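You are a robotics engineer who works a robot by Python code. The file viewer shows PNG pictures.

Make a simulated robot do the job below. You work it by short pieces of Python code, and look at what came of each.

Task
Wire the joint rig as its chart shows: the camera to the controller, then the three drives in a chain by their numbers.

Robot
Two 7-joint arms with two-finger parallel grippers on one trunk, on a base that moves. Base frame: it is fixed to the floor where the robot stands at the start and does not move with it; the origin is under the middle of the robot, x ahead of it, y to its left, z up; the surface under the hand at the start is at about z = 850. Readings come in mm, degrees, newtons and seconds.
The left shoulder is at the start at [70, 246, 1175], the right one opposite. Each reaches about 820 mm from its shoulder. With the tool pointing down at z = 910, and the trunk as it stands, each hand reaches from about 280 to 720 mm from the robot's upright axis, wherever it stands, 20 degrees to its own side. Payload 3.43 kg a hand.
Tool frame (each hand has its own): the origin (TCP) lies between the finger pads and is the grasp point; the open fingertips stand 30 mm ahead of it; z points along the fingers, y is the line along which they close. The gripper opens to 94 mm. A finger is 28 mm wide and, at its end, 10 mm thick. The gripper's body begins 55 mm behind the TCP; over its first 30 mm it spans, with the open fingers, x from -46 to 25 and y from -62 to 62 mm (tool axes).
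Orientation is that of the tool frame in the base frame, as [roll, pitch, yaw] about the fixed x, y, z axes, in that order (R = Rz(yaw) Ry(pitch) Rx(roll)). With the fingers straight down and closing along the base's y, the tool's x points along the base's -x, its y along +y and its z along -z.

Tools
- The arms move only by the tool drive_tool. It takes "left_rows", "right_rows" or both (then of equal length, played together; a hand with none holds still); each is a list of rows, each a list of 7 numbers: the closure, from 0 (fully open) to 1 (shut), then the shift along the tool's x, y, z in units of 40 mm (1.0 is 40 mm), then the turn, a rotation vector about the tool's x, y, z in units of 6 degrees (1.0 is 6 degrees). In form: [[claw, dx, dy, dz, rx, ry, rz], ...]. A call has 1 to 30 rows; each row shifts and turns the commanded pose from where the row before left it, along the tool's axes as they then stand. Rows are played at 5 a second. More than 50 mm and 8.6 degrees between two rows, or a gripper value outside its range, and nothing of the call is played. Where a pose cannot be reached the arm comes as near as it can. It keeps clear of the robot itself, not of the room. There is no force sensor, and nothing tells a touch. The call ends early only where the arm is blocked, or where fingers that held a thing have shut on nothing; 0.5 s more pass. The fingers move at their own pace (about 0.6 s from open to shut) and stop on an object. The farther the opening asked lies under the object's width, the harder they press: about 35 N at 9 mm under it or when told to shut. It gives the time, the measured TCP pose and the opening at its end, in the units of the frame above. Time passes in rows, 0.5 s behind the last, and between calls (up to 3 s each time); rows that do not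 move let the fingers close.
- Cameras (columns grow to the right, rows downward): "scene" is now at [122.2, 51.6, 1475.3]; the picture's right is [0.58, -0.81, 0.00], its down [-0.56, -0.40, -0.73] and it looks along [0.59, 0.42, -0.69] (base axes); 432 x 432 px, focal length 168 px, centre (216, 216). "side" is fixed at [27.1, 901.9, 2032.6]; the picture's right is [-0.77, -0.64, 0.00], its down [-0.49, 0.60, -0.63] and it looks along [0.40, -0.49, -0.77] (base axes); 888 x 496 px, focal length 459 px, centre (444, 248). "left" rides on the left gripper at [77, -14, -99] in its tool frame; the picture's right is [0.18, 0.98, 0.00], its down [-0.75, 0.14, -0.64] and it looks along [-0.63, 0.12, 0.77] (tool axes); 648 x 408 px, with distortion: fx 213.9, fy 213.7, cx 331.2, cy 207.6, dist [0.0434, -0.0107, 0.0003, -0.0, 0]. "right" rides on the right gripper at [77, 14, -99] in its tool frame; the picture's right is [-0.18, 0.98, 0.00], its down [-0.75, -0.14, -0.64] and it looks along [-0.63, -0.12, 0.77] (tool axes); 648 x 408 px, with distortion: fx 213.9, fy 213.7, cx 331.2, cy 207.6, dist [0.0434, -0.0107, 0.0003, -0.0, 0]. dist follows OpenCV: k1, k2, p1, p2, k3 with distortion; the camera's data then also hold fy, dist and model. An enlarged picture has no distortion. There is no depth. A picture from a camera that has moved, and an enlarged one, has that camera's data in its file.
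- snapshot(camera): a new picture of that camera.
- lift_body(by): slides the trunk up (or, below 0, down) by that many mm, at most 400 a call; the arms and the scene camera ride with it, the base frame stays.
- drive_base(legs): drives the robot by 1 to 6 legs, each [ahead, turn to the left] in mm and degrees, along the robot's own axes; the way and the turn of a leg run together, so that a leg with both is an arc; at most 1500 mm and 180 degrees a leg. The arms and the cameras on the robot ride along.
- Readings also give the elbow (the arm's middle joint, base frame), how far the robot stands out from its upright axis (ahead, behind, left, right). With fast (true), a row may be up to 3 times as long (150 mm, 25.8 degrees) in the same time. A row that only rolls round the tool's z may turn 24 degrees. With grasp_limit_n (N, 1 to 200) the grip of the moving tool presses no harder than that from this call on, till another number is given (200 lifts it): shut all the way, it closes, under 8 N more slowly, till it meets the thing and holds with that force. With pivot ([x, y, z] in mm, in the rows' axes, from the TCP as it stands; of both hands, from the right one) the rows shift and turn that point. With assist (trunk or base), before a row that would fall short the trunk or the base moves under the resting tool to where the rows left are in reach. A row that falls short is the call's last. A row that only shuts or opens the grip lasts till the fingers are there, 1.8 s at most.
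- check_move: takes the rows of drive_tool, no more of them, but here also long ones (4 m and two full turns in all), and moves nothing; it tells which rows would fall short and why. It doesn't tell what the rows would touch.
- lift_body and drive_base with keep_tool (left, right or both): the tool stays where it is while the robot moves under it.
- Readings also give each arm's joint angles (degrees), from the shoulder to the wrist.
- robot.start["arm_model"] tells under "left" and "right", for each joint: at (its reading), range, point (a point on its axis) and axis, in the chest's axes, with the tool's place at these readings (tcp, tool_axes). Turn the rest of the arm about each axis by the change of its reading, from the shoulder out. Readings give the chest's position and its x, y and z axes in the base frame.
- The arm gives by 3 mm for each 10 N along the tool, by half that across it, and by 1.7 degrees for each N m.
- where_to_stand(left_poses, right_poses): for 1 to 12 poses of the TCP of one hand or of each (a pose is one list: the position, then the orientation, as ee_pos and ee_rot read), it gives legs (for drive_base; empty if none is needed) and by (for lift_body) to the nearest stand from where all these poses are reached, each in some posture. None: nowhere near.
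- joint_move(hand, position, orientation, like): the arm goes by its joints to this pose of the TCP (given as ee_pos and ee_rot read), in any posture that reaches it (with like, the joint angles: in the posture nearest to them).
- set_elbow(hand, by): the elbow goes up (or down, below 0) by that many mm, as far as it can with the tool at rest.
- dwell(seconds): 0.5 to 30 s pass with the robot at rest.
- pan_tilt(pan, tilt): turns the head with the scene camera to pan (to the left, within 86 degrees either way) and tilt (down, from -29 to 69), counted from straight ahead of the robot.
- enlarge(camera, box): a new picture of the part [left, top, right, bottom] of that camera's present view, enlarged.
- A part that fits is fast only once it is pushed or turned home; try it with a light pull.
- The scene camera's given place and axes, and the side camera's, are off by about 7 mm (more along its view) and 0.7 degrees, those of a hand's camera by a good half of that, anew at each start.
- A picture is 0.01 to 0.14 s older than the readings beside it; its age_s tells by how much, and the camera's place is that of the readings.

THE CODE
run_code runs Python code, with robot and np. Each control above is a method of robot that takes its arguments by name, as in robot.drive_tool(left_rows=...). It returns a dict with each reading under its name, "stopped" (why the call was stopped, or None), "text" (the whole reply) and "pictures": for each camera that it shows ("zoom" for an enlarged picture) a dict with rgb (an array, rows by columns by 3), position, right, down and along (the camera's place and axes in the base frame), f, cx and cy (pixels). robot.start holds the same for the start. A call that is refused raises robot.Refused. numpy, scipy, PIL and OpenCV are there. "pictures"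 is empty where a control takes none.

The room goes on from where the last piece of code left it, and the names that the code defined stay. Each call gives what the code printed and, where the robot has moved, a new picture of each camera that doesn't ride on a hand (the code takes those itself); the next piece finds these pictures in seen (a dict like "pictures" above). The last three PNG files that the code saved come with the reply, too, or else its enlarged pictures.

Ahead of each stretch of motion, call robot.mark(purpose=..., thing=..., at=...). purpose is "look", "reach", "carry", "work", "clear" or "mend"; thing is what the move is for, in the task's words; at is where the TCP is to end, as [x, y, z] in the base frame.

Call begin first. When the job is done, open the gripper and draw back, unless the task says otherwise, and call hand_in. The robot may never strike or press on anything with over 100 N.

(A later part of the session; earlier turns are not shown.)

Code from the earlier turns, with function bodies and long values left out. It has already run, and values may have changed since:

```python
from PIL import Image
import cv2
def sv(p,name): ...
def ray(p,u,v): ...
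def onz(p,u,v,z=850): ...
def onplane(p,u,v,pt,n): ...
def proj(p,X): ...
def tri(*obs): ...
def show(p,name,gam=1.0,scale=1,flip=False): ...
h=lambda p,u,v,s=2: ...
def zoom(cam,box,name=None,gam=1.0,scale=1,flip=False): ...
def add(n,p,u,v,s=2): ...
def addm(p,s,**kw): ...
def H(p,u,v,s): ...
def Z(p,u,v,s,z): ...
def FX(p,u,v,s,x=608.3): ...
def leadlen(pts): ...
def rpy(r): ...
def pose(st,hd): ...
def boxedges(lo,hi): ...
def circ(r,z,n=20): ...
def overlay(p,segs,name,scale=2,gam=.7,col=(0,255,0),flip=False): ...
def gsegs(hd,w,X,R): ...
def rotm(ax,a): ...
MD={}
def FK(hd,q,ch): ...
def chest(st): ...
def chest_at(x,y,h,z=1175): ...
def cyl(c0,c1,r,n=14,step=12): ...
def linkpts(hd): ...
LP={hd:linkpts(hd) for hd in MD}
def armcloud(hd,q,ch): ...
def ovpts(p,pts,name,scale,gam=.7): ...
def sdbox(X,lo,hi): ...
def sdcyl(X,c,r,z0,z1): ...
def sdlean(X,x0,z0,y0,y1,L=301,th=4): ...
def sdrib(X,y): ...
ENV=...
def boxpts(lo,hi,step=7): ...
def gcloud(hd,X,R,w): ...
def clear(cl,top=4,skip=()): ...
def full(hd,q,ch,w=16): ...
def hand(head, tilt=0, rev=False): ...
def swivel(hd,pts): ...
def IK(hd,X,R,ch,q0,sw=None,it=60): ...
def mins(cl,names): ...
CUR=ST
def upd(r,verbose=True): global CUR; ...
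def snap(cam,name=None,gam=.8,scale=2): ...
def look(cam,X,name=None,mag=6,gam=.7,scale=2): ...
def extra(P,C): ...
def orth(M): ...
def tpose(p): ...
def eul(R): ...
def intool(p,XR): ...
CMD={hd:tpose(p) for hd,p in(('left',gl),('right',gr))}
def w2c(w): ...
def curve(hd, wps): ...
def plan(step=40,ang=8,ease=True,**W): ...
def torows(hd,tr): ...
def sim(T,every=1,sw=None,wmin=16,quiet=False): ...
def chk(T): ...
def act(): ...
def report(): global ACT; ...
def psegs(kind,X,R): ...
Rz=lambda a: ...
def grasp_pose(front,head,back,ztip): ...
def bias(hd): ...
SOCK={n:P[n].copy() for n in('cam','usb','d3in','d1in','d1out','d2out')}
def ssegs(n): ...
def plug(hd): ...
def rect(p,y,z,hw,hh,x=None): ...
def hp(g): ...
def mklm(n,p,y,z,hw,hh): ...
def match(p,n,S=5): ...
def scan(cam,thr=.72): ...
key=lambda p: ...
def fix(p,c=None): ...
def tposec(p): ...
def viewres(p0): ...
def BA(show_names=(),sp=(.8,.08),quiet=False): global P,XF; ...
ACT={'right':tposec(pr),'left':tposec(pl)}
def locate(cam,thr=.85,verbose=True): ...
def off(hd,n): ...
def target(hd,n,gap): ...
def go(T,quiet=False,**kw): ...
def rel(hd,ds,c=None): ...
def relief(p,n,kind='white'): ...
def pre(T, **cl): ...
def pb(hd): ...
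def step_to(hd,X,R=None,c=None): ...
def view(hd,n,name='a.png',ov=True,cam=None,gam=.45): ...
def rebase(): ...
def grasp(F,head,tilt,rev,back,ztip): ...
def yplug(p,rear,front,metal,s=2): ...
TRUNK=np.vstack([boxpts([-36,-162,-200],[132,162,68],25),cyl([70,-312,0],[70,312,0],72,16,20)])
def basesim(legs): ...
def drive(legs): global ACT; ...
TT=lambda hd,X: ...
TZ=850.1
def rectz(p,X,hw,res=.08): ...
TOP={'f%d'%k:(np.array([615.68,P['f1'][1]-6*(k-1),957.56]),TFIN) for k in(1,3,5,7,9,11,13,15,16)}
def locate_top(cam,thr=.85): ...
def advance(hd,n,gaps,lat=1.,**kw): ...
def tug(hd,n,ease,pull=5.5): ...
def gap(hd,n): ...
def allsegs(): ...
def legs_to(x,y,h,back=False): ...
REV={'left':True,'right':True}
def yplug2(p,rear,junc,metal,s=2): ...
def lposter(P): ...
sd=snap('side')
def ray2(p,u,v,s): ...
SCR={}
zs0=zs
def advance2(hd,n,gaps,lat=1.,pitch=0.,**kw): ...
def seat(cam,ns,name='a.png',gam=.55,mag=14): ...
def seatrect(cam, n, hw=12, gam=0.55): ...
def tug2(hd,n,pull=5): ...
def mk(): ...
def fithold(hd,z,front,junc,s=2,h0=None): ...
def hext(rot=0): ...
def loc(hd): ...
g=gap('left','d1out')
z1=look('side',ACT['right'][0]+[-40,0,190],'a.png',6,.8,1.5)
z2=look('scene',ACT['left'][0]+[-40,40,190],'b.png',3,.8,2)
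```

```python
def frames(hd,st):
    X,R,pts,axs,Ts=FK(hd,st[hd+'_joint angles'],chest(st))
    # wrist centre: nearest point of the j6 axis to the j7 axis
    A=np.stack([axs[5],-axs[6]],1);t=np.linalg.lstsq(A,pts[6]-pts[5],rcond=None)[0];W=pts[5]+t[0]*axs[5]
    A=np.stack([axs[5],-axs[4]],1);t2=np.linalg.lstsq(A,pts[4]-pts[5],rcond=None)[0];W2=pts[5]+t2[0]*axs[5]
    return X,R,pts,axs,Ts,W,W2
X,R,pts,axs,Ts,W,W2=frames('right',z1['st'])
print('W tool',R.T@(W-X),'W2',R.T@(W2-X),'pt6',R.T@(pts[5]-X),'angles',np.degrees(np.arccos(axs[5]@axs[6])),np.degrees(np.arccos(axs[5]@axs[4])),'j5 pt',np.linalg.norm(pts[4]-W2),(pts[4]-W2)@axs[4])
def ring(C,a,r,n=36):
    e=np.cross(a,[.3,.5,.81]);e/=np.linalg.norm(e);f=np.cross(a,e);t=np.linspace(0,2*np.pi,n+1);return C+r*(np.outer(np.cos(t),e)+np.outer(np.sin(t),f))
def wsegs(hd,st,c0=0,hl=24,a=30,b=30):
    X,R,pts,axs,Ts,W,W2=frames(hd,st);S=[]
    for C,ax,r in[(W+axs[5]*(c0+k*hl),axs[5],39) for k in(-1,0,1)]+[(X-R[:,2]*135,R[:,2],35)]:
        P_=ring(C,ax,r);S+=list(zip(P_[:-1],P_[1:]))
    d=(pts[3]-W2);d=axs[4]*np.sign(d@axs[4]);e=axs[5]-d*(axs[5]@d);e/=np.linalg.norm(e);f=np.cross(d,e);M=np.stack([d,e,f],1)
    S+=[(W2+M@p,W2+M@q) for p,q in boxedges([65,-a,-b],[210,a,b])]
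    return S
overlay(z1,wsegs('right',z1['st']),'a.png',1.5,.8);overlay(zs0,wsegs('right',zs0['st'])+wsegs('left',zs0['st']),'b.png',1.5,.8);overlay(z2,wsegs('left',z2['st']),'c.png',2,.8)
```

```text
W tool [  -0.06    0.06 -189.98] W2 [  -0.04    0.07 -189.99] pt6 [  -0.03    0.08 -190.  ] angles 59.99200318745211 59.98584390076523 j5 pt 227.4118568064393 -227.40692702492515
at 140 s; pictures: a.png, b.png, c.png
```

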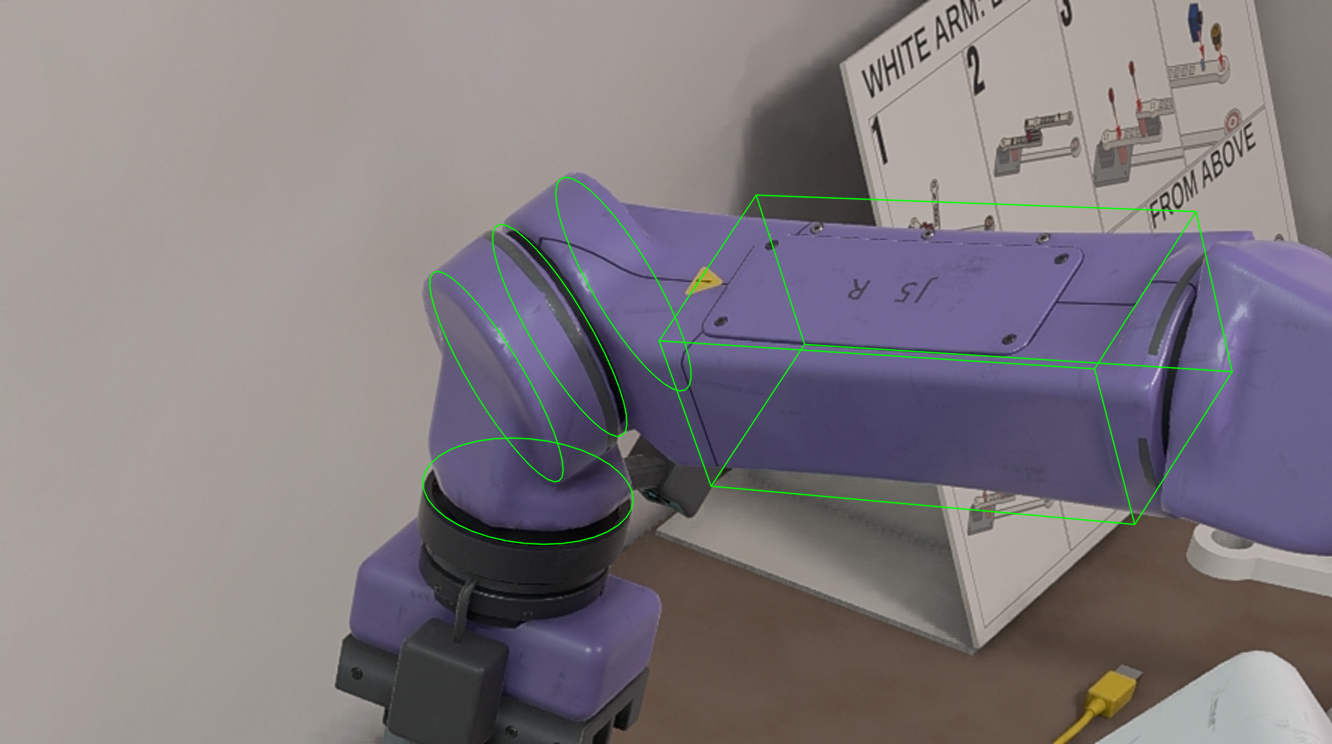

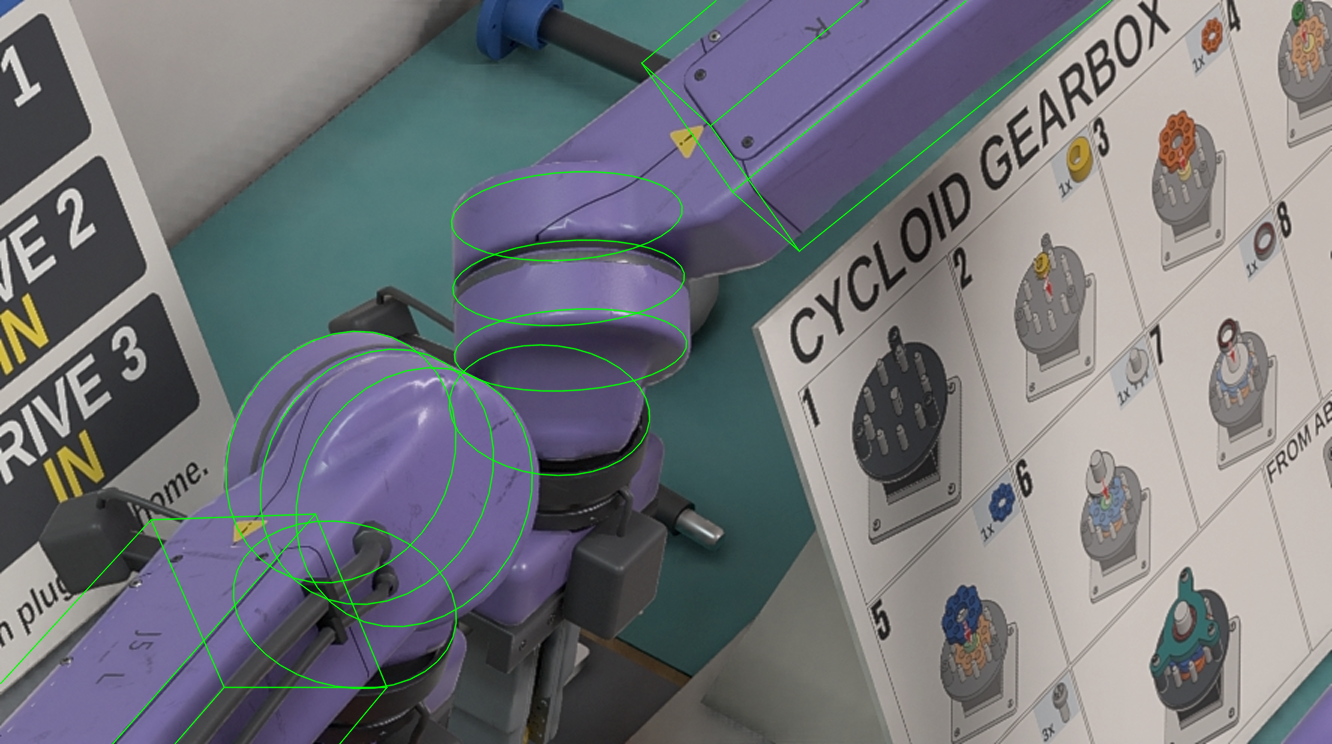

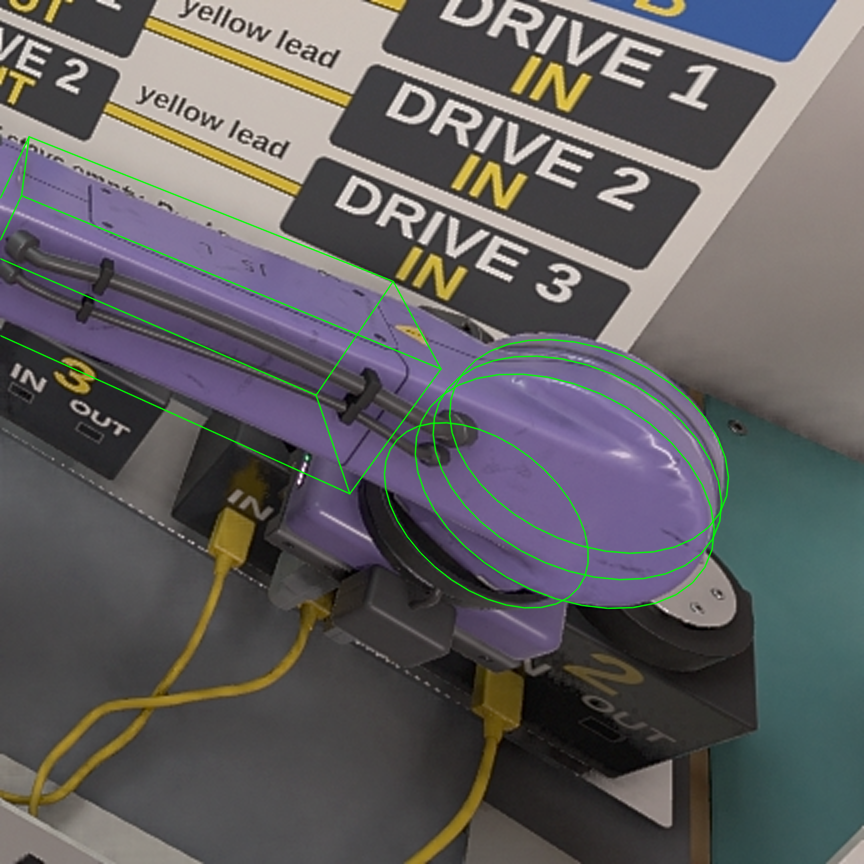

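```python
LP0={hd:dict(LP[hd]) for hd in MD}
for hd in MD:
    X,R,pts,axs,Ts,W,W2=frames(hd,CUR)
    d=(pts[3]-W2);d=axs[4]*np.sign(d@axs[4]);a6=axs[5]*np.sign(axs[5]@d);e=a6-d*(a6@d);e/=np.linalg.norm(e);f=np.cross(d,e);M=np.stack([d,e,f],1)
    P5=np.vstack([ring(W+a6*k,a6,40,60) for k in np.arange(-25,26,5)]+[ring(W+a6*k,a6,r_,30) for k in(-25,25) for r_ in(15,30)]+[ring(X-R[:,2]*k,R[:,2],35,48) for k in np.arange(110,165,6)])
    sq=np.array([[a,b] for a in np.linspace(-29,29,11) for b in np.linspace(-29,29,11) if max(abs(a),abs(b))>28])
    P4=np.array([[s,a,b] for s in np.arange(48,215,6) for a,b in list(sq)+[[43,-15],[43,0],[43,15]]]+[[s,a*.9,b] for s in np.arange(24,48,6) for a,b in sq])@M.T+W2
    old=LP0[hd][4]@Ts[4][1].T+Ts[4][0];P4=np.vstack([P4,old[(old-W2)@d>200]])
    LP[hd][5]=(P5-Ts[5][0])@Ts[5][1];LP[hd][4]=(P4-Ts[4][0])@Ts[4][1]
Q0r=np.array([140.3,15.2,15.7,114.6,129.8,40.8,27.2]);Q0l=np.array([94.9,28.0,90.8,112.4,-56.1,-110.4,-60.6])
print('d2in as done',clear(full('right',Q0r,chest_at(121,58,.8,1175.5),15),3))
def tgt(n,g,hold,tilt):
    R=hand(0,tilt,True);return SOCK[n]-[g,0,0]-R@np.array(hold,float),R
for tilt,hold in((0,[19.5,0,29.5]),(-2,[22.5,0,29])):
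  for bx,by in[(60,60),(120,60),(120,120),(120,0),(170,60)]:
    ch=chest_at(bx,by,0,1176);X,R=tgt('d2out',16,hold,tilt);out=[]
    for sw in(0,10,20,30,40):
        q,e=IK('right',X,R,ch,Q0r,sw);out.append((sw,round(e))+clear(full('right',q,ch,15),1,skip=('d2','d1'))[0])
    print(tilt,bx,by,out)
  X,R=tgt('d2out',0,hold,tilt);print(' rail edge',X+R@[24,0,-54.8],' d2in was',tgt('d2in',0,[18.62,0,29.37],.64)[0]+hand(0,.64,True)@[24,0,-54.8])
```

```text
d2in as done [(5.4, 4, 'poster'), (8.4, 5, 'poster'), (11.5, 'body', 'd2')]
0 60 60 [(0, 28, 3.7, 4, 'poster'), (10, 0, 2.2, 4, 'poster'), (20, 0, -0.2, 4, 'poster'), (30, 0, -1.0, 4, 'poster'), (40, 0, -0.1, 4, 'poster')]
0 120 60 [(0, 40, 6.2, 5, 'poster'), (10, 0, 3.7, 5, 'poster'), (20, 0, 0.8, 5, 'poster'), (30, 0, -0.2, 5, 'poster'), (40, 0, -0.4, 5, 'poster')]
0 120 120 [(0, 40, 5.2, 5, 'poster'), (10, 0, 5.5, 5, 'poster'), (20, 0, 3.0, 5, 'poster'), (30, 0, -0.0, 4, 'poster'), (40, 0, -1.5, 4, 'poster')]
0 120 0 [(0, 39, 4.6, 5, 'poster'), (10, 0, 1.5, 5, 'poster'), (20, 0, -0.2, 5, 'poster'), (30, 0, -0.4, 5, 'poster'), (40, 0, -0.3, 5, 'poster')]
0 170 60 [(0, 49, 6.0, 5, 'poster'), (10, 0, 2.0, 5, 'poster'), (20, 0, -0.2, 5, 'poster'), (30, 0, -0.4, 5, 'poster'), (40, 0, -0.3, 5, 'poster')]
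 rail edge [ 612.88 -181.52  978.92]  d2in was [ 612.84 -139.39  978.81]
-2 60 60 [(0, 24, 7.7, 4, 'poster'), (10, 0, 5.7, 4, 'poster'), (20, 0, 4.0, 4, 'poster'), (30, 0, 1.4, 4, 'poster'), (40, 0, -0.3, 4, 'poster')]
-2 120 60 [(0, 36, 10.7, 5, 'poster'), (10, 0, 8.5, 5, 'poster'), (20, 0, 5.0, 5, 'poster'), (30, 0, 3.6, 5, 'poster'), (40, 0, 3.1, 5, 'poster')]
-2 120 120 [(0, 33, 9.5, 5, 'poster'), (10, 0, 10.0, 4, 'poster'), (20, 0, 6.2, 4, 'poster'), (30, 0, 4.4, 4, 'poster'), (40, 0, 2.2, 4, 'poster')]
-2 120 0 [(0, 39, 9.2, 4, 'poster'), (10, 0, 5.8, 5, 'poster'), (20, 0, 3.5, 5, 'poster'), (30, 0, 3.0, 5, 'poster'), (40, 0, 3.0, 5, 'poster')]
-2 170 60 [(0, 46, 10.5, 5, 'poster'), (10, 0, 6.5, 5, 'poster'), (20, 0, 3.6, 5, 'poster'), (30, 0, 3.0, 5, 'poster'), (40, 0, 3.0, 5, 'poster')]
 rail edge [ 612.81 -181.52  978.32]  d2in was [ 612.84 -139.39  978.81]
at 140 s; pictures: none, as the robot has not moved
```

```python
show(sd,'t.png',.8,2)
im=Image.fromarray((255*(sd['rgb']/255.)**.7).astype(np.uint8)).crop((540,0,740,160)).resize((1400,1120),Image.BICUBIC);im.save('a.png')
def S(u,v,z): return Z(sd,540+u/7,v/7,1,z)
for n,u,v in[('plug',1243,181),('far poster foot',1212,170),('far poster base back',1144,146),('far poster foot2',1289,96),('link base',1229,222),('link base',1272,241),('link base',1291,217),('blue cap',1266,288),('grey',1229,265),('tray',1310,274),('tray',1347,240),('dumb',1128,250),('dumb',1051,314)]:
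    print(n,Z(sd,u,v,2,TZ+3))
print([Z(sd,1266,202,2,z) for z in(880,900,920)]);print([Z(sd,1267,149,2,z) for z in(900,930,960)])
```

```text
plug [  629.26 -1131.86   853.1 ]
far poster foot [  707.74 -1129.49   853.1 ]
far poster base back [  887.8  -1123.52   853.1 ]
far poster foot2 [  719.34 -1590.46   853.1 ]
link base [ 578.36 -956.18  853.1 ]
link base [ 473.18 -949.29  853.1 ]
link base [  479.85 -1062.81   853.1 ]
blue cap [ 411.43 -785.78  853.1 ]
grey [ 506.14 -809.65  853.1 ]
tray [ 360.81 -889.04  853.1 ]
tray [  348.48 -1057.     853.1 ]
dumb [ 698.73 -720.26  853.1 ]
dumb [ 707.85 -431.84  853.1 ]
[array([  537.29, -1038.2 ,   880.  ]), array([  528.37, -1004.49,   900.  ]), array([ 519.45, -970.77,  920.  ])]
[array([  623.29, -1214.93,   900.  ]), array([  607.4 , -1158.79,   930.  ]), array([  591.5 , -1102.64,   960.  ])]
at 140 s; pictures: t.png, a.png
```

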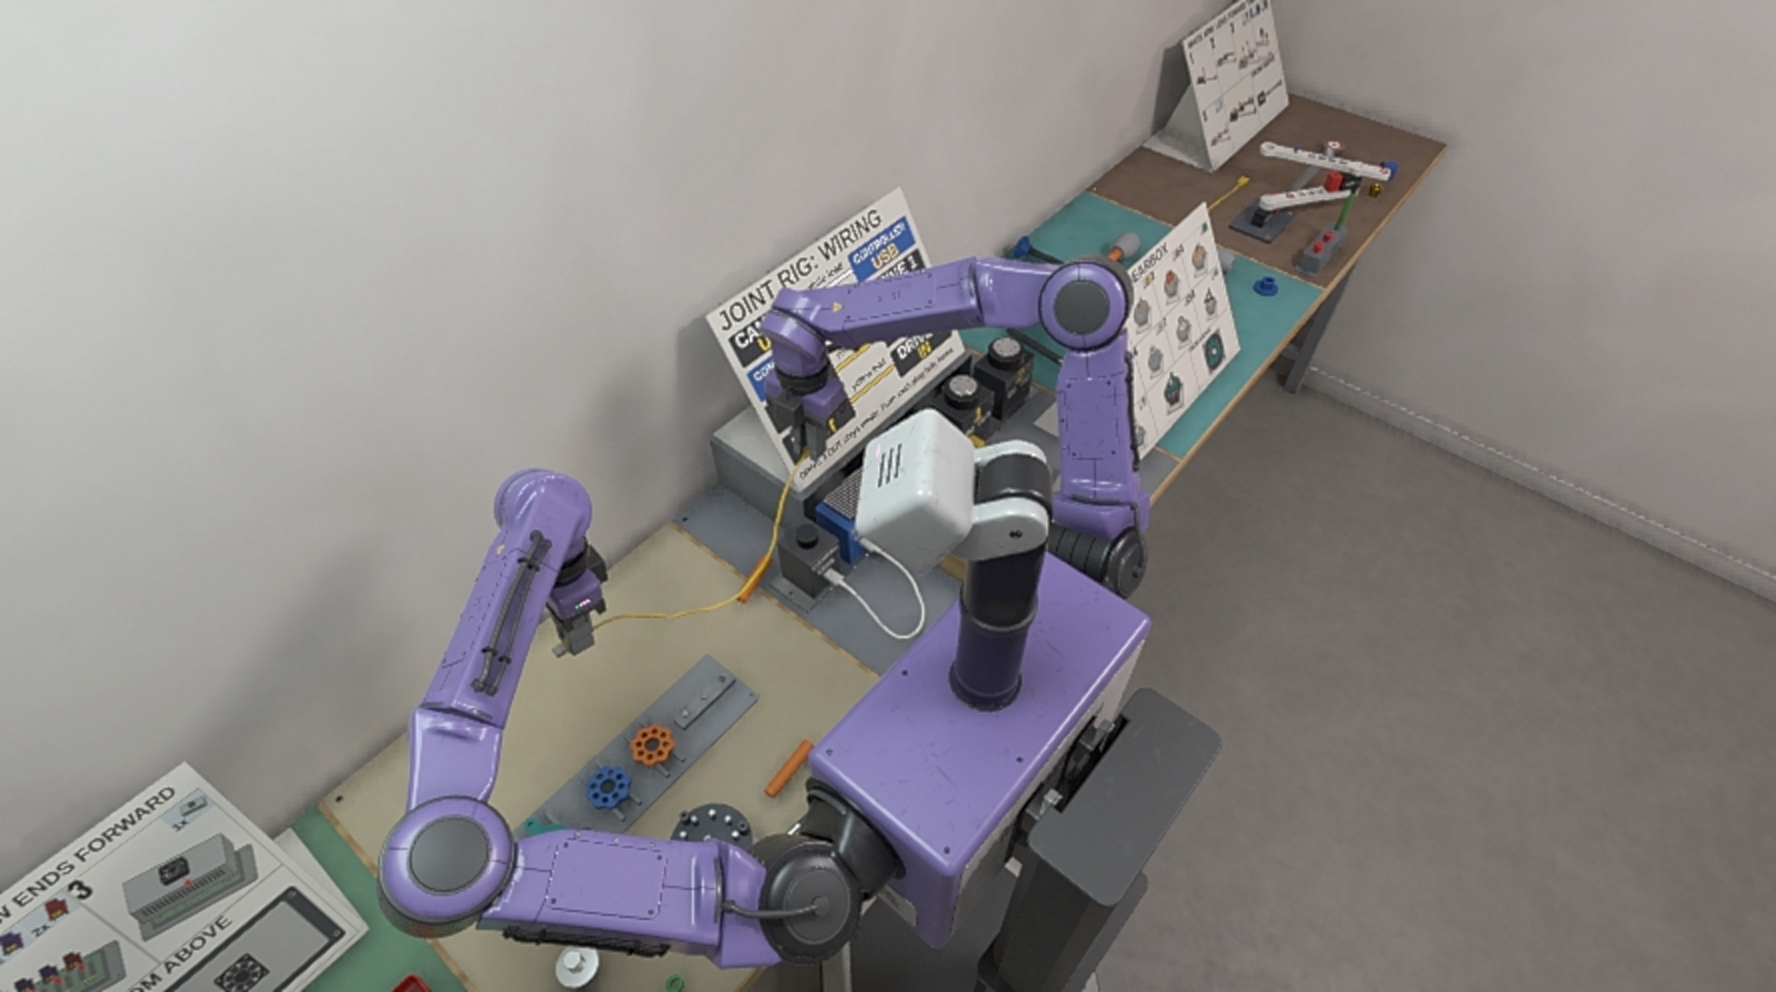

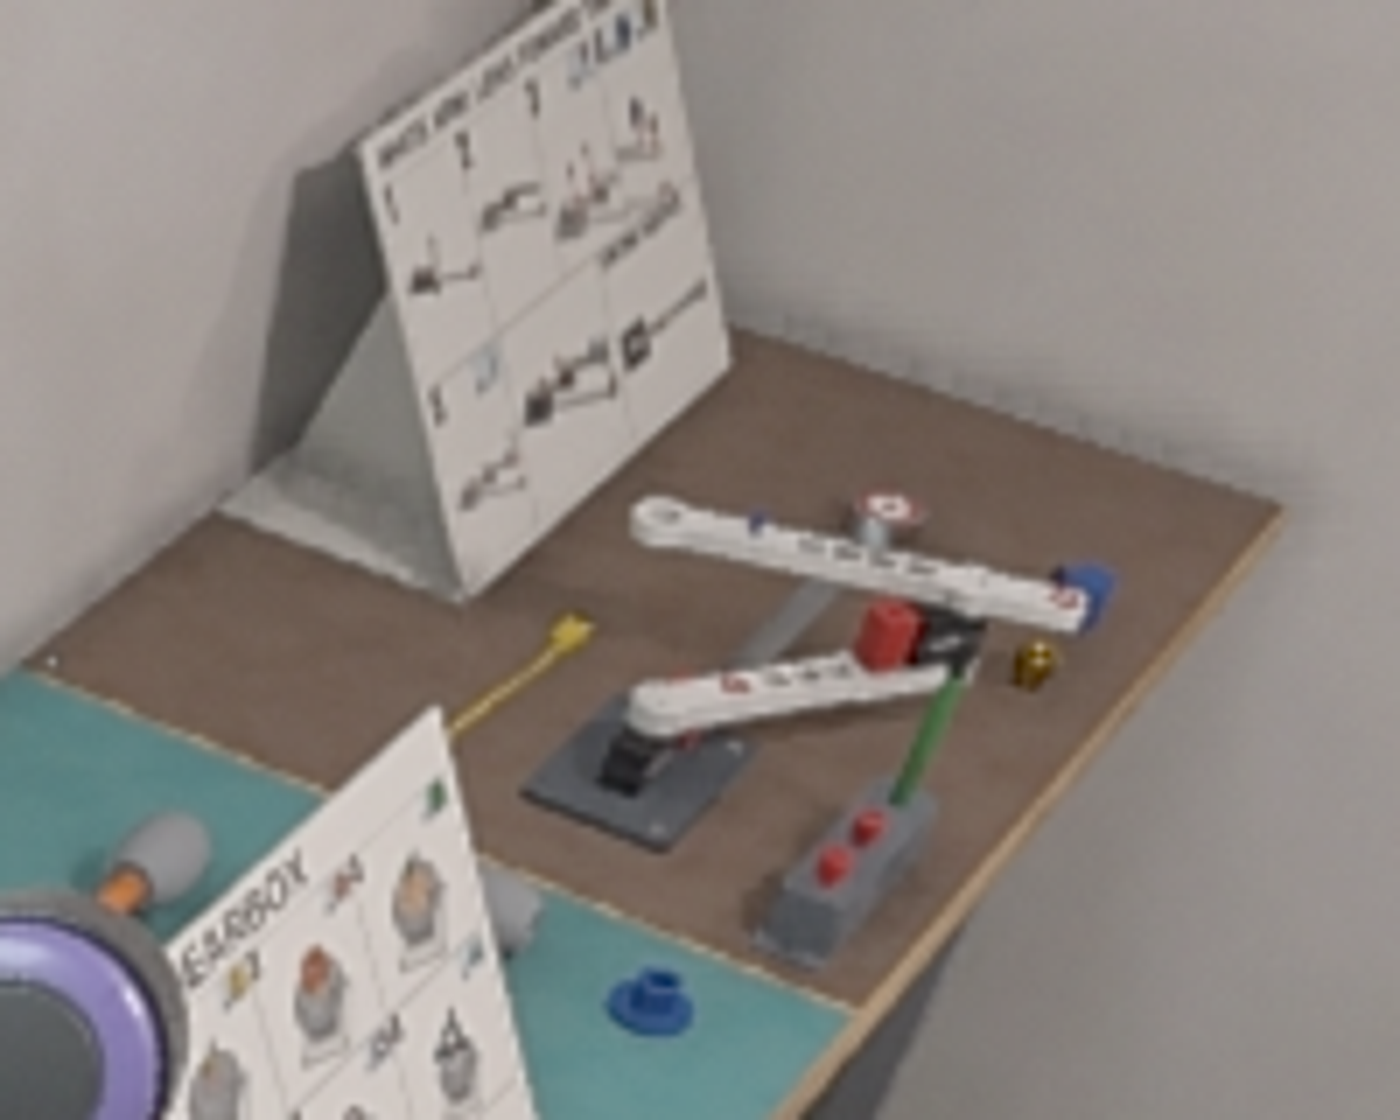

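```python
ENV['link']=lambda P:sdbox(P,[340,-1200,850],[625,-1070,975])
ENV['link2']=lambda P:sdbox(P,[340,-1070,850],[560,-950,990])
ENV['dumb']=lambda P:sdbox(P,[668,-740,850],[900,-380,900])
ENV['ywall']=lambda P:P[:,1]+1600
print(MD['right']['rng'].tolist())
for zc in(1176,1250,1320):
  for tilt,hold in((-2,[22.5,0,29]),):
    for bx,by in[(120,60),(120,120),(170,100)]:
        ch=chest_at(bx,by,0,zc);X,R=tgt('d2out',16,hold,tilt);out=[]
        for sw in(5,15,25,40,60):
            q,e=IK('right',X,R,ch,Q0r,sw);out.append((sw,round(e),round(q[5]))+clear(full('right',q,ch,15),1,skip=('d2','d1'))[0][:2])
        print(zc,tilt,bx,by,out)
  for bx,by in[(150,-800),(150,-880),(150,-950)]:
    ch=chest_at(bx,by,0,zc);X,R,_=grasp([635,-610],90,7,True,17,3);out=[]
    for sw in(20,35,50,70):
        q,e=IK('left',X,R,ch,np.array([110,30,50,100,-90,-80,-30.]),sw);out.append((sw,round(e),round(q[6]))+clear(full('left',q,ch,30),1,skip=('table','dumb'))[0])
    print('   left',zc,bx,by,out)
```

```text
[[-66.0, 170.0], [-23.0, 147.0], [-147.0, 147.0], [2.0, 144.0], [-164.0, 164.0], [-164.0, 164.0], [-172.0, 172.0]]
1176 -2 120 60 [(5, 0, 37, 10.0, 5), (15, 0, 40, 6.4, 5), (25, 0, 45, 4.1, 5), (40, 0, 56, 3.1, 5), (60, 0, 73, -1.1, 4)]
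1176 -2 120 120 [(5, 0, 38, 9.3, 5), (15, 0, 40, 8.0, 4), (25, 0, 46, 4.8, 4), (40, 0, 56, 2.2, 4), (60, 0, 74, -1.3, 4)]
1176 -2 170 100 [(5, 0, 31, 10.1, 5), (15, 0, 34, 6.4, 5), (25, 0, 40, 3.9, 5), (40, 0, 53, 3.1, 5), (60, 0, 72, -0.5, 4)]
   left 1176 150 -800 [(20, 0, -32, 60.6, 4, 'poster'), (35, 0, -19, 46.2, 4, 'poster'), (50, 0, -10, 29.6, 4, 'poster'), (70, 0, -2, 8.6, 4, 'poster')]
   left 1176 150 -880 [(20, 0, -40, 61.8, 4, 'poster'), (35, 0, -28, 47.5, 4, 'poster'), (50, 0, -19, 28.2, 4, 'poster'), (70, 0, -11, 0.1, 4, 'poster')]
   left 1176 150 -950 [(20, 0, -50, 58.5, 4, 'poster'), (35, 0, -37, 44.7, 4, 'poster'), (50, 0, -29, 24.7, 4, 'poster'), (70, 0, -21, -1.9, 4, 'poster')]
1250 -2 120 60 [(5, 0, 27, 9.0, 5), (15, 0, 31, 4.4, 5), (25, 0, 37, 3.1, 5), (40, 0, 48, 3.0, 5), (60, 0, 66, 0.9, 4)]
1250 -2 120 120 [(5, 0, 28, 10.1, 5), (15, 0, 31, 6.8, 5), (25, 0, 37, 4.3, 5), (40, 0, 49, 3.3, 5), (60, 0, 66, 0.2, 4)]
1250 -2 170 100 [(5, 0, 20, 8.9, 5), (15, 0, 24, 3.6, 5), (25, 0, 32, 2.9, 5), (40, 0, 45, 3.2, 5), (60, 0, 64, 2.3, 4)]
   left 1250 150 -800 [(20, 0, -29, 70.6, 4, 'poster'), (35, 0, -17, 55.3, 4, 'poster'), (50, 0, -10, 40.0, 4, 'poster'), (70, 0, -4, 20.4, 4, 'poster')]
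   left 1250 150 -880 [(20, 0, -36, 73.4, 4, 'poster'), (35, 0, -25, 58.1, 4, 'poster'), (50, 0, -18, 39.4, 4, 'poster'), (70, 0, -13, 12.2, 4, 'poster')]
   left 1250 150 -950 [(20, 0, -45, 71.5, 4, 'poster'), (35, 0, -34, 57.2, 4, 'poster'), (50, 0, -28, 37.6, 4, 'poster'), (70, 0, -23, 7.2, 4, 'poster')]
1320 -2 120 60 [(5, 0, 21, 7.7, 5), (15, 0, 25, 3.4, 5), (25, 0, 31, 3.0, 5), (40, 0, 43, 3.3, 5), (60, 0, 60, 3.1, 5)]
1320 -2 120 120 [(5, 0, 21, 10.0, 5), (15, 0, 25, 5.0, 5), (25, 0, 32, 3.3, 5), (40, 0, 43, 3.0, 5), (60, 0, 60, 2.6, 4)]
1320 -2 170 100 [(5, 0, 12, 5.8, 5), (15, 0, 18, 3.1, 5), (25, 0, 27, 4.0, 5), (40, 0, 40, 4.1, 5), (60, 0, 58, 3.3, 5)]
   left 1320 150 -800 [(20, 0, -27, 75.7, 4, 'poster'), (35, 0, -17, 61.3, 4, 'poster'), (50, 0, -11, 47.2, 4, 'poster'), (70, 0, -7, 27.1, 4, 'poster')]
   left 1320 150 -880 [(20, 0, -34, 79.2, 4, 'poster'), (35, 0, -24, 64.4, 4, 'poster'), (50, 0, -19, 47.5, 4, 'poster'), (70, 0, -16, 22.5, 4, 'poster')]
   left 1320 150 -950 [(20, 0, -43, 78.7, 4, 'poster'), (35, 0, -33, 64.8, 4, 'poster'), (50, 0, -28, 46.8, 4, 'poster'), (70, 0, -25, 18.6, 4, 'poster')]
at 140 s; pictures: none, as the robot has not moved
```

```python
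X0=CMD['left'][0]
T=pre(plan(45,8.2,left=[(X0+[-8,0,55],hand(0,7,True),None),([582,20,1075],hand(25,7,True),None),([605,262,1185],hand(88,7,True),None)]),left=w2c(30))
sim(T,2);chk(T)
robot.mark(purpose='clear',thing='second yellow lead, plug in DRIVE 1 OUT',at=[605,262,1185])
r=go(T,grasp_limit_n=200)
locate('scene');locate_top('right',.85)
look('scene',np.array([560,-40,900]),'a.png',2.6,.6,2)
zb_=look('side',np.array([200,-40,200]),'b.png',2.6,.5,1.7)
print({k:v for k,v in CUR.items() if 'out' in k or 'stand' in k})
```

```text
0 | l [584 -55 923] e0 j7 -68 sw 91 [(6.6, 'fing', 'd1'), (9.5, 'body', 'd1')] | arms 212
 2 | l [576 -53 989] e0 j7 -63 sw 89 [(14.5, 'fing', 'd1'), (40.6, 'fing', 'd2')] | arms 191
 4 | l [ 580   -9 1047] e0 j7 -48 sw 83 [(40.1, 'fing', 'd1'), (69.2, 'fing', 'd3')] | arms 216
 6 | l [ 584   40 1090] e0 j7 -34 sw 78 [(86.9, 'fing', 'd3'), (90.9, 'fing', 'd1')] | arms 260
 8 | l [ 589   97 1121] e0 j7 -24 sw 74 [(83.0, 'fing', 'ysd'), (107.9, 'fing', 'd3')] | arms 313
10 | l [ 595  157 1146] e0 j7 -14 sw 72 [(85.9, 'fing', 'ysd'), (135.2, 'fing', 'd3')] | arms 372
12 | l [ 601  218 1169] e0 j7 -5 sw 71 [(115.8, 'fing', 'ysd'), (151.5, 'fing', 'rsd')] | arms 401
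14 | l [ 605  262 1185] e0 j7 1 sw 71 [(147.0, 'fing', 'ysd'), (159.1, 'fing', 'chart')] | arms 403
every row is in reach
stopped: None t 144.3 base [119.1, 59.5, 0.8] chest [120.2, 58.3, 1174.6]
  left [603.4, 261.2, 1185.1] [180.0, -6.8, 87.9] w 30.0 q [131.7, 40.9, 69.6, 95.6, -19.5, -125.5, 1.2] sw 70
  right [599.5, -321.3, 1182.0] [-179.9, 0.1, -87.7] w 29.7 q [169.7, 18.9, -7.1, 93.9, 136.7, 87.8, 56.9] sw 19
  act left [ 604.46  262.23 1184.4 ] err [-0.54  0.23 -0.6 ] rot err [-0.05 -0.08 -0.03] [(145.4, 'fing', 'ysd'), (160.6, 'fing', 'chart')]
  act right [ 598.98 -321.88 1183.8 ] err [0.98 0.12 1.8 ] rot err [ 0.13 -0.11  0.22] [(61.4, 'fing', 'poster'), (108.4, 'fing', 'rib')]
  loc scene ['d2out', 'Ld3in', 'Ld3out', 'Ld1in', 'Ld1out', 'Ld2in', 'Ld2out', 'Lcam', 'Lusb', 'Lbus', 'N3', 'N1', 'N2', 'Ca', 'Cb', 'Ka', 'Kb', 'Kc'] rms px 0.08 sd [0.47 0.54 0.31]
  top right ['d2s0', 'd2s1', 'd2s2', 'd2s3'] rms px 0.14 true [ 598.56 -322.93 1182.83] vs given [-0.41 -1.06 -0.97] bias [ 0.56 -0.93  0.83]
{"left joints allow a turn about the tool's z of": [210.0, -240.0], 'stands out': [539.0, 272.0, 491.0, 489.0]}
at 144 s; pictures: scene, side, a.png, b.png
```

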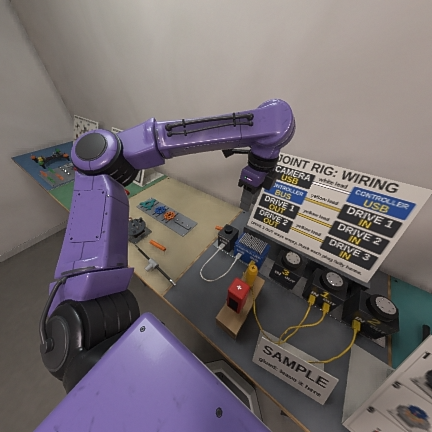

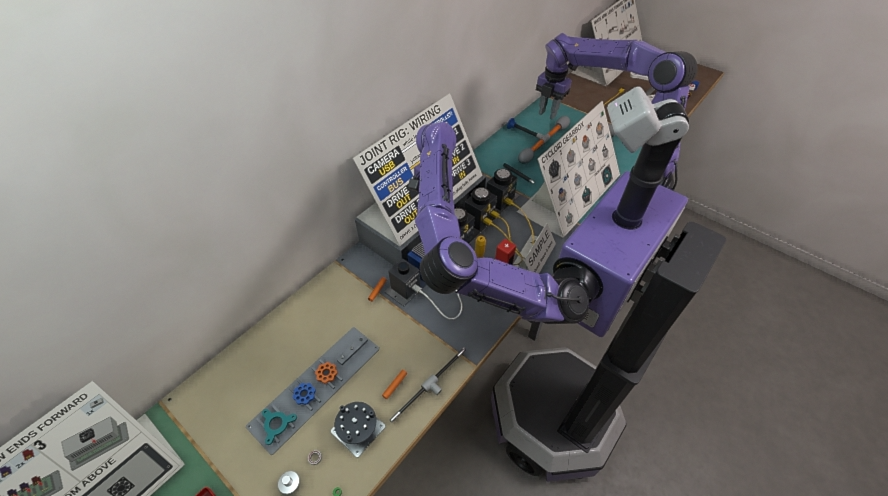

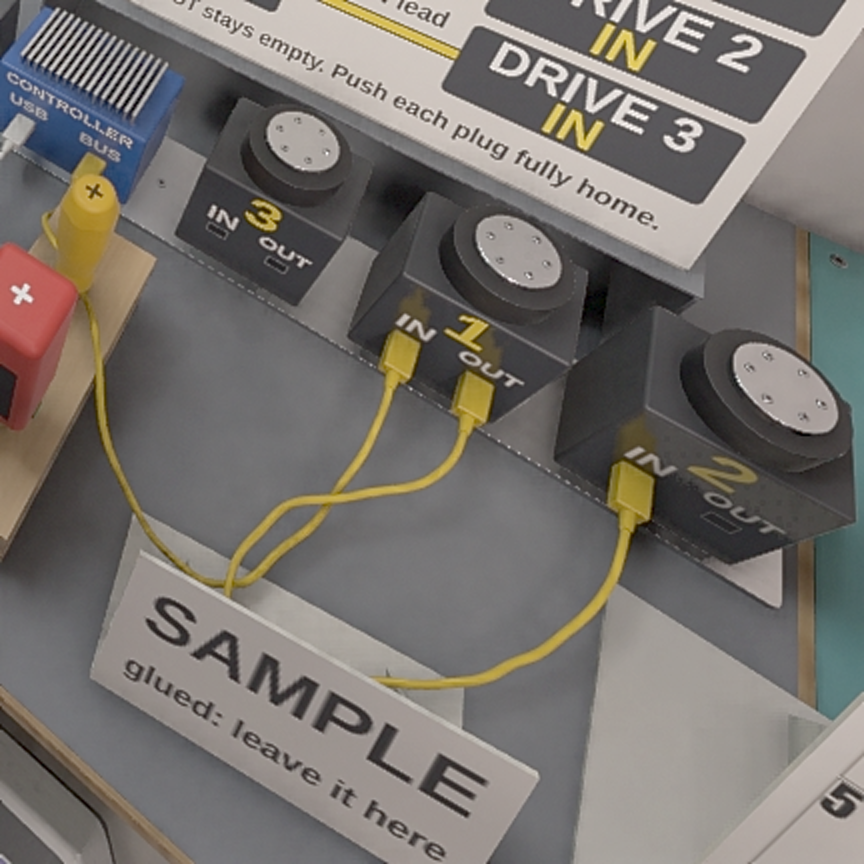

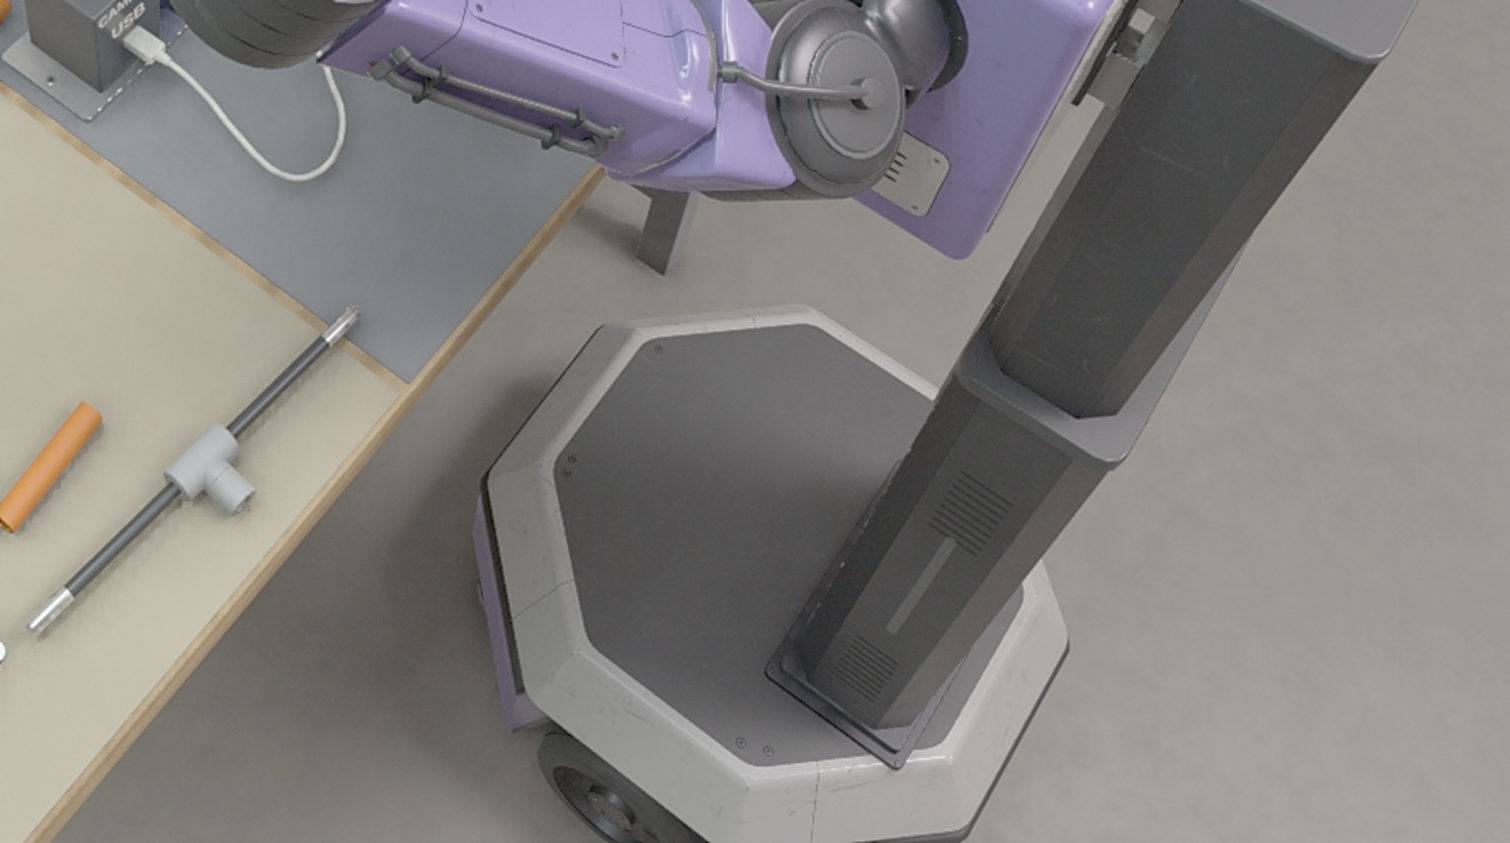

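```python
print('leg',Z(zb_,663,274,1.7,0),Z(zb_,637,258,1.7,0))
c=np.array([119.1,59.5,0])
for z_ in(180,220,260):
    print(z_,[np.round(Z(zb_,u,v,1.7,z_)-c)[:2].tolist() for u,v in[(600,326),(486,478),(526,690),(968,830),(1068,645)]])
for z_ in(60,80,100): print('hub',Z(zb_,603,808,1.7,z_)-c)
z=look('side',np.array([390,-1400,300]),'a.png',3,.5,1.5)
```

```text
leg [ 389.44 -229.73    0.  ] [ 422.86 -228.16    0.  ]
180 [[255.0, -99.0], [250.0, 103.0], [108.0, 240.0], [-249.0, 95.0], [-245.0, -104.0]]
220 [[247.0, -79.0], [243.0, 119.0], [104.0, 253.0], [-245.0, 112.0], [-242.0, -84.0]]
260 [[240.0, -58.0], [235.0, 135.0], [99.0, 266.0], [-242.0, 128.0], [-239.0, -63.0]]
hub [  6.93 242.42  60.  ]
hub [  5.89 248.54  80.  ]
hub [  4.85 254.65 100.  ]
at 144 s; pictures: a.png
```

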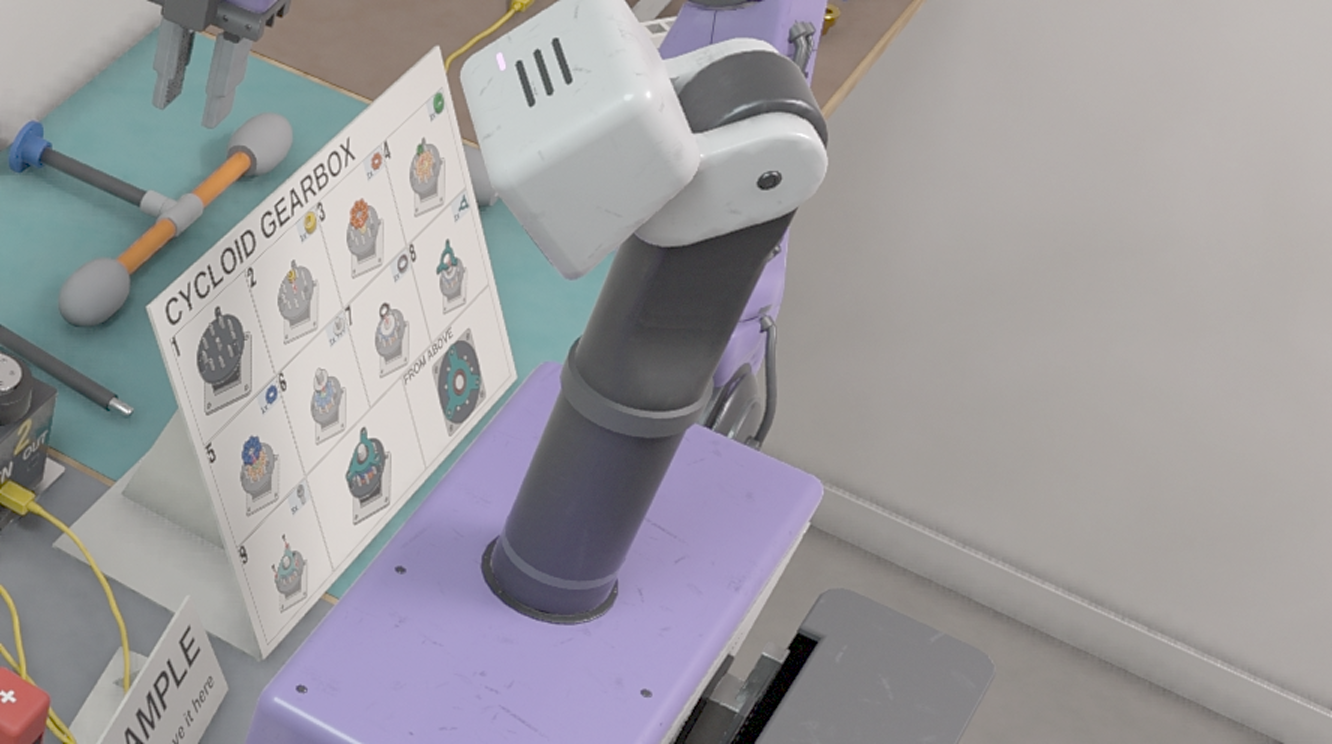

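```python
ENV['fposter']=lambda P:sdlean(P,707,852,-1600,-1120)
def basesim(legs,start=None,Q=None):
    x,y,zc=CUR['chest position'];h=CUR['robot x, y, heading'][2];best={}
    if start is not None: x,y,h=start
    for a,t in legs:
        n=int(max(abs(a)/25,abs(t)/3))+1
        for i in range(n):
            h+=t/n/2;x+=a/n*np.cos(np.radians(h));y+=a/n*np.sin(np.radians(h));h+=t/n/2
            ch=chest_at(x,y,h,zc);C={'trunk':TRUNK@ch[1].T+ch[0]}
            for hd in MD: C[hd]=np.vstack(list(full(hd,CUR[hd+'_joint angles'] if Q is None else Q[hd],ch).values()))
            for d,k,e in clear(C,8): best[(k,e)]=min(d,best.get((k,e),1e9))
            for ly in(-229,-270,1015,-1500):
                N=np.radians(h+45*np.arange(8));d=(np.cos(N)*(389-x)+np.sin(N)*(ly-y)).max()-255;best[('base',ly)]=min(round(d),best.get(('base',ly),1e9))
    print('end',round(x),round(y),round(h,1),sorted([(d,k) for k,d in best.items()],key=lambda a:a[0])[:9]);return min(best.values())
for L in ([[0,-102.5],[875,25],[0,76.7]],[[0,-104.5],[878,29],[0,74.7]]): basesim(L)
```

```text
end 132 -810 0.0 [(27.7, ('trunk', 'rsd')), (38.6, ('right', 'poster')), (40.1, ('left', 'poster')), (40.2, ('left', 'rib')), (41.4, ('right', 'rib')), (46.3, ('trunk', 'sample')), (51, ('base', -229)), (52.9, ('trunk', 'link2')), (54, ('base', -270))]
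end 132 -810 -0.0 [(27.7, ('trunk', 'rsd')), (38.6, ('right', 'poster')), (39.4, ('right', 'rib')), (40.1, ('left', 'poster')), (43.1, ('left', 'rib')), (46.3, ('trunk', 'sample')), (55.5, ('left', 'rsd')), (57.6, ('trunk', 'link2')), (58, ('base', -229))]
at 144 s; pictures: none, as the robot has not moved
```

```python
robot.mark(purpose='reach',thing='third yellow lead',at=[620,-612,1185])
r=drive([[0,-103],[876,26],[0,76.2]]);report()
pl_=snap('left','a.png');pr_=snap('right','b.png');sc=snap('scene','c.png')
```

```text
stopped: stopped in leg 2: the robot was blocked (the scanner: something stands in the base's way); the commanded pose is now the measured one t 154.7 base [94.9, -149.3, -93.4] chest [97.6, -150.4, 1175.4]
  left [267.7, -646.2, 1184.8] [180.0, -6.9, -6.0] w 30.0 q [131.6, 40.9, 69.6, 95.5, -19.7, -125.3, 1.1] sw 70
  right [-312.5, -602.7, 1181.8] [-180.0, 0.1, 178.0] w 29.7 q [169.5, 17.8, -7.9, 93.9, 138.0, 87.3, 56.7] sw 17
[]
  act left [ 267.68 -645.39 1184.33] err [-0.01  0.4  -0.24] rot err [-0.08  0.03  0.11] [(86.3, 2, 'rib'), (110.2, 4, 'rib')]
  act right [-313.26 -602.17 1182.21] err [-0.38  0.27  0.21] rot err [ 0.01  0.01 -0.12] [(532.1, 2, 'sample'), (536.9, 2, 'table')]
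at 155 s; pictures: scene, side, a.png, b.png, c.png
```

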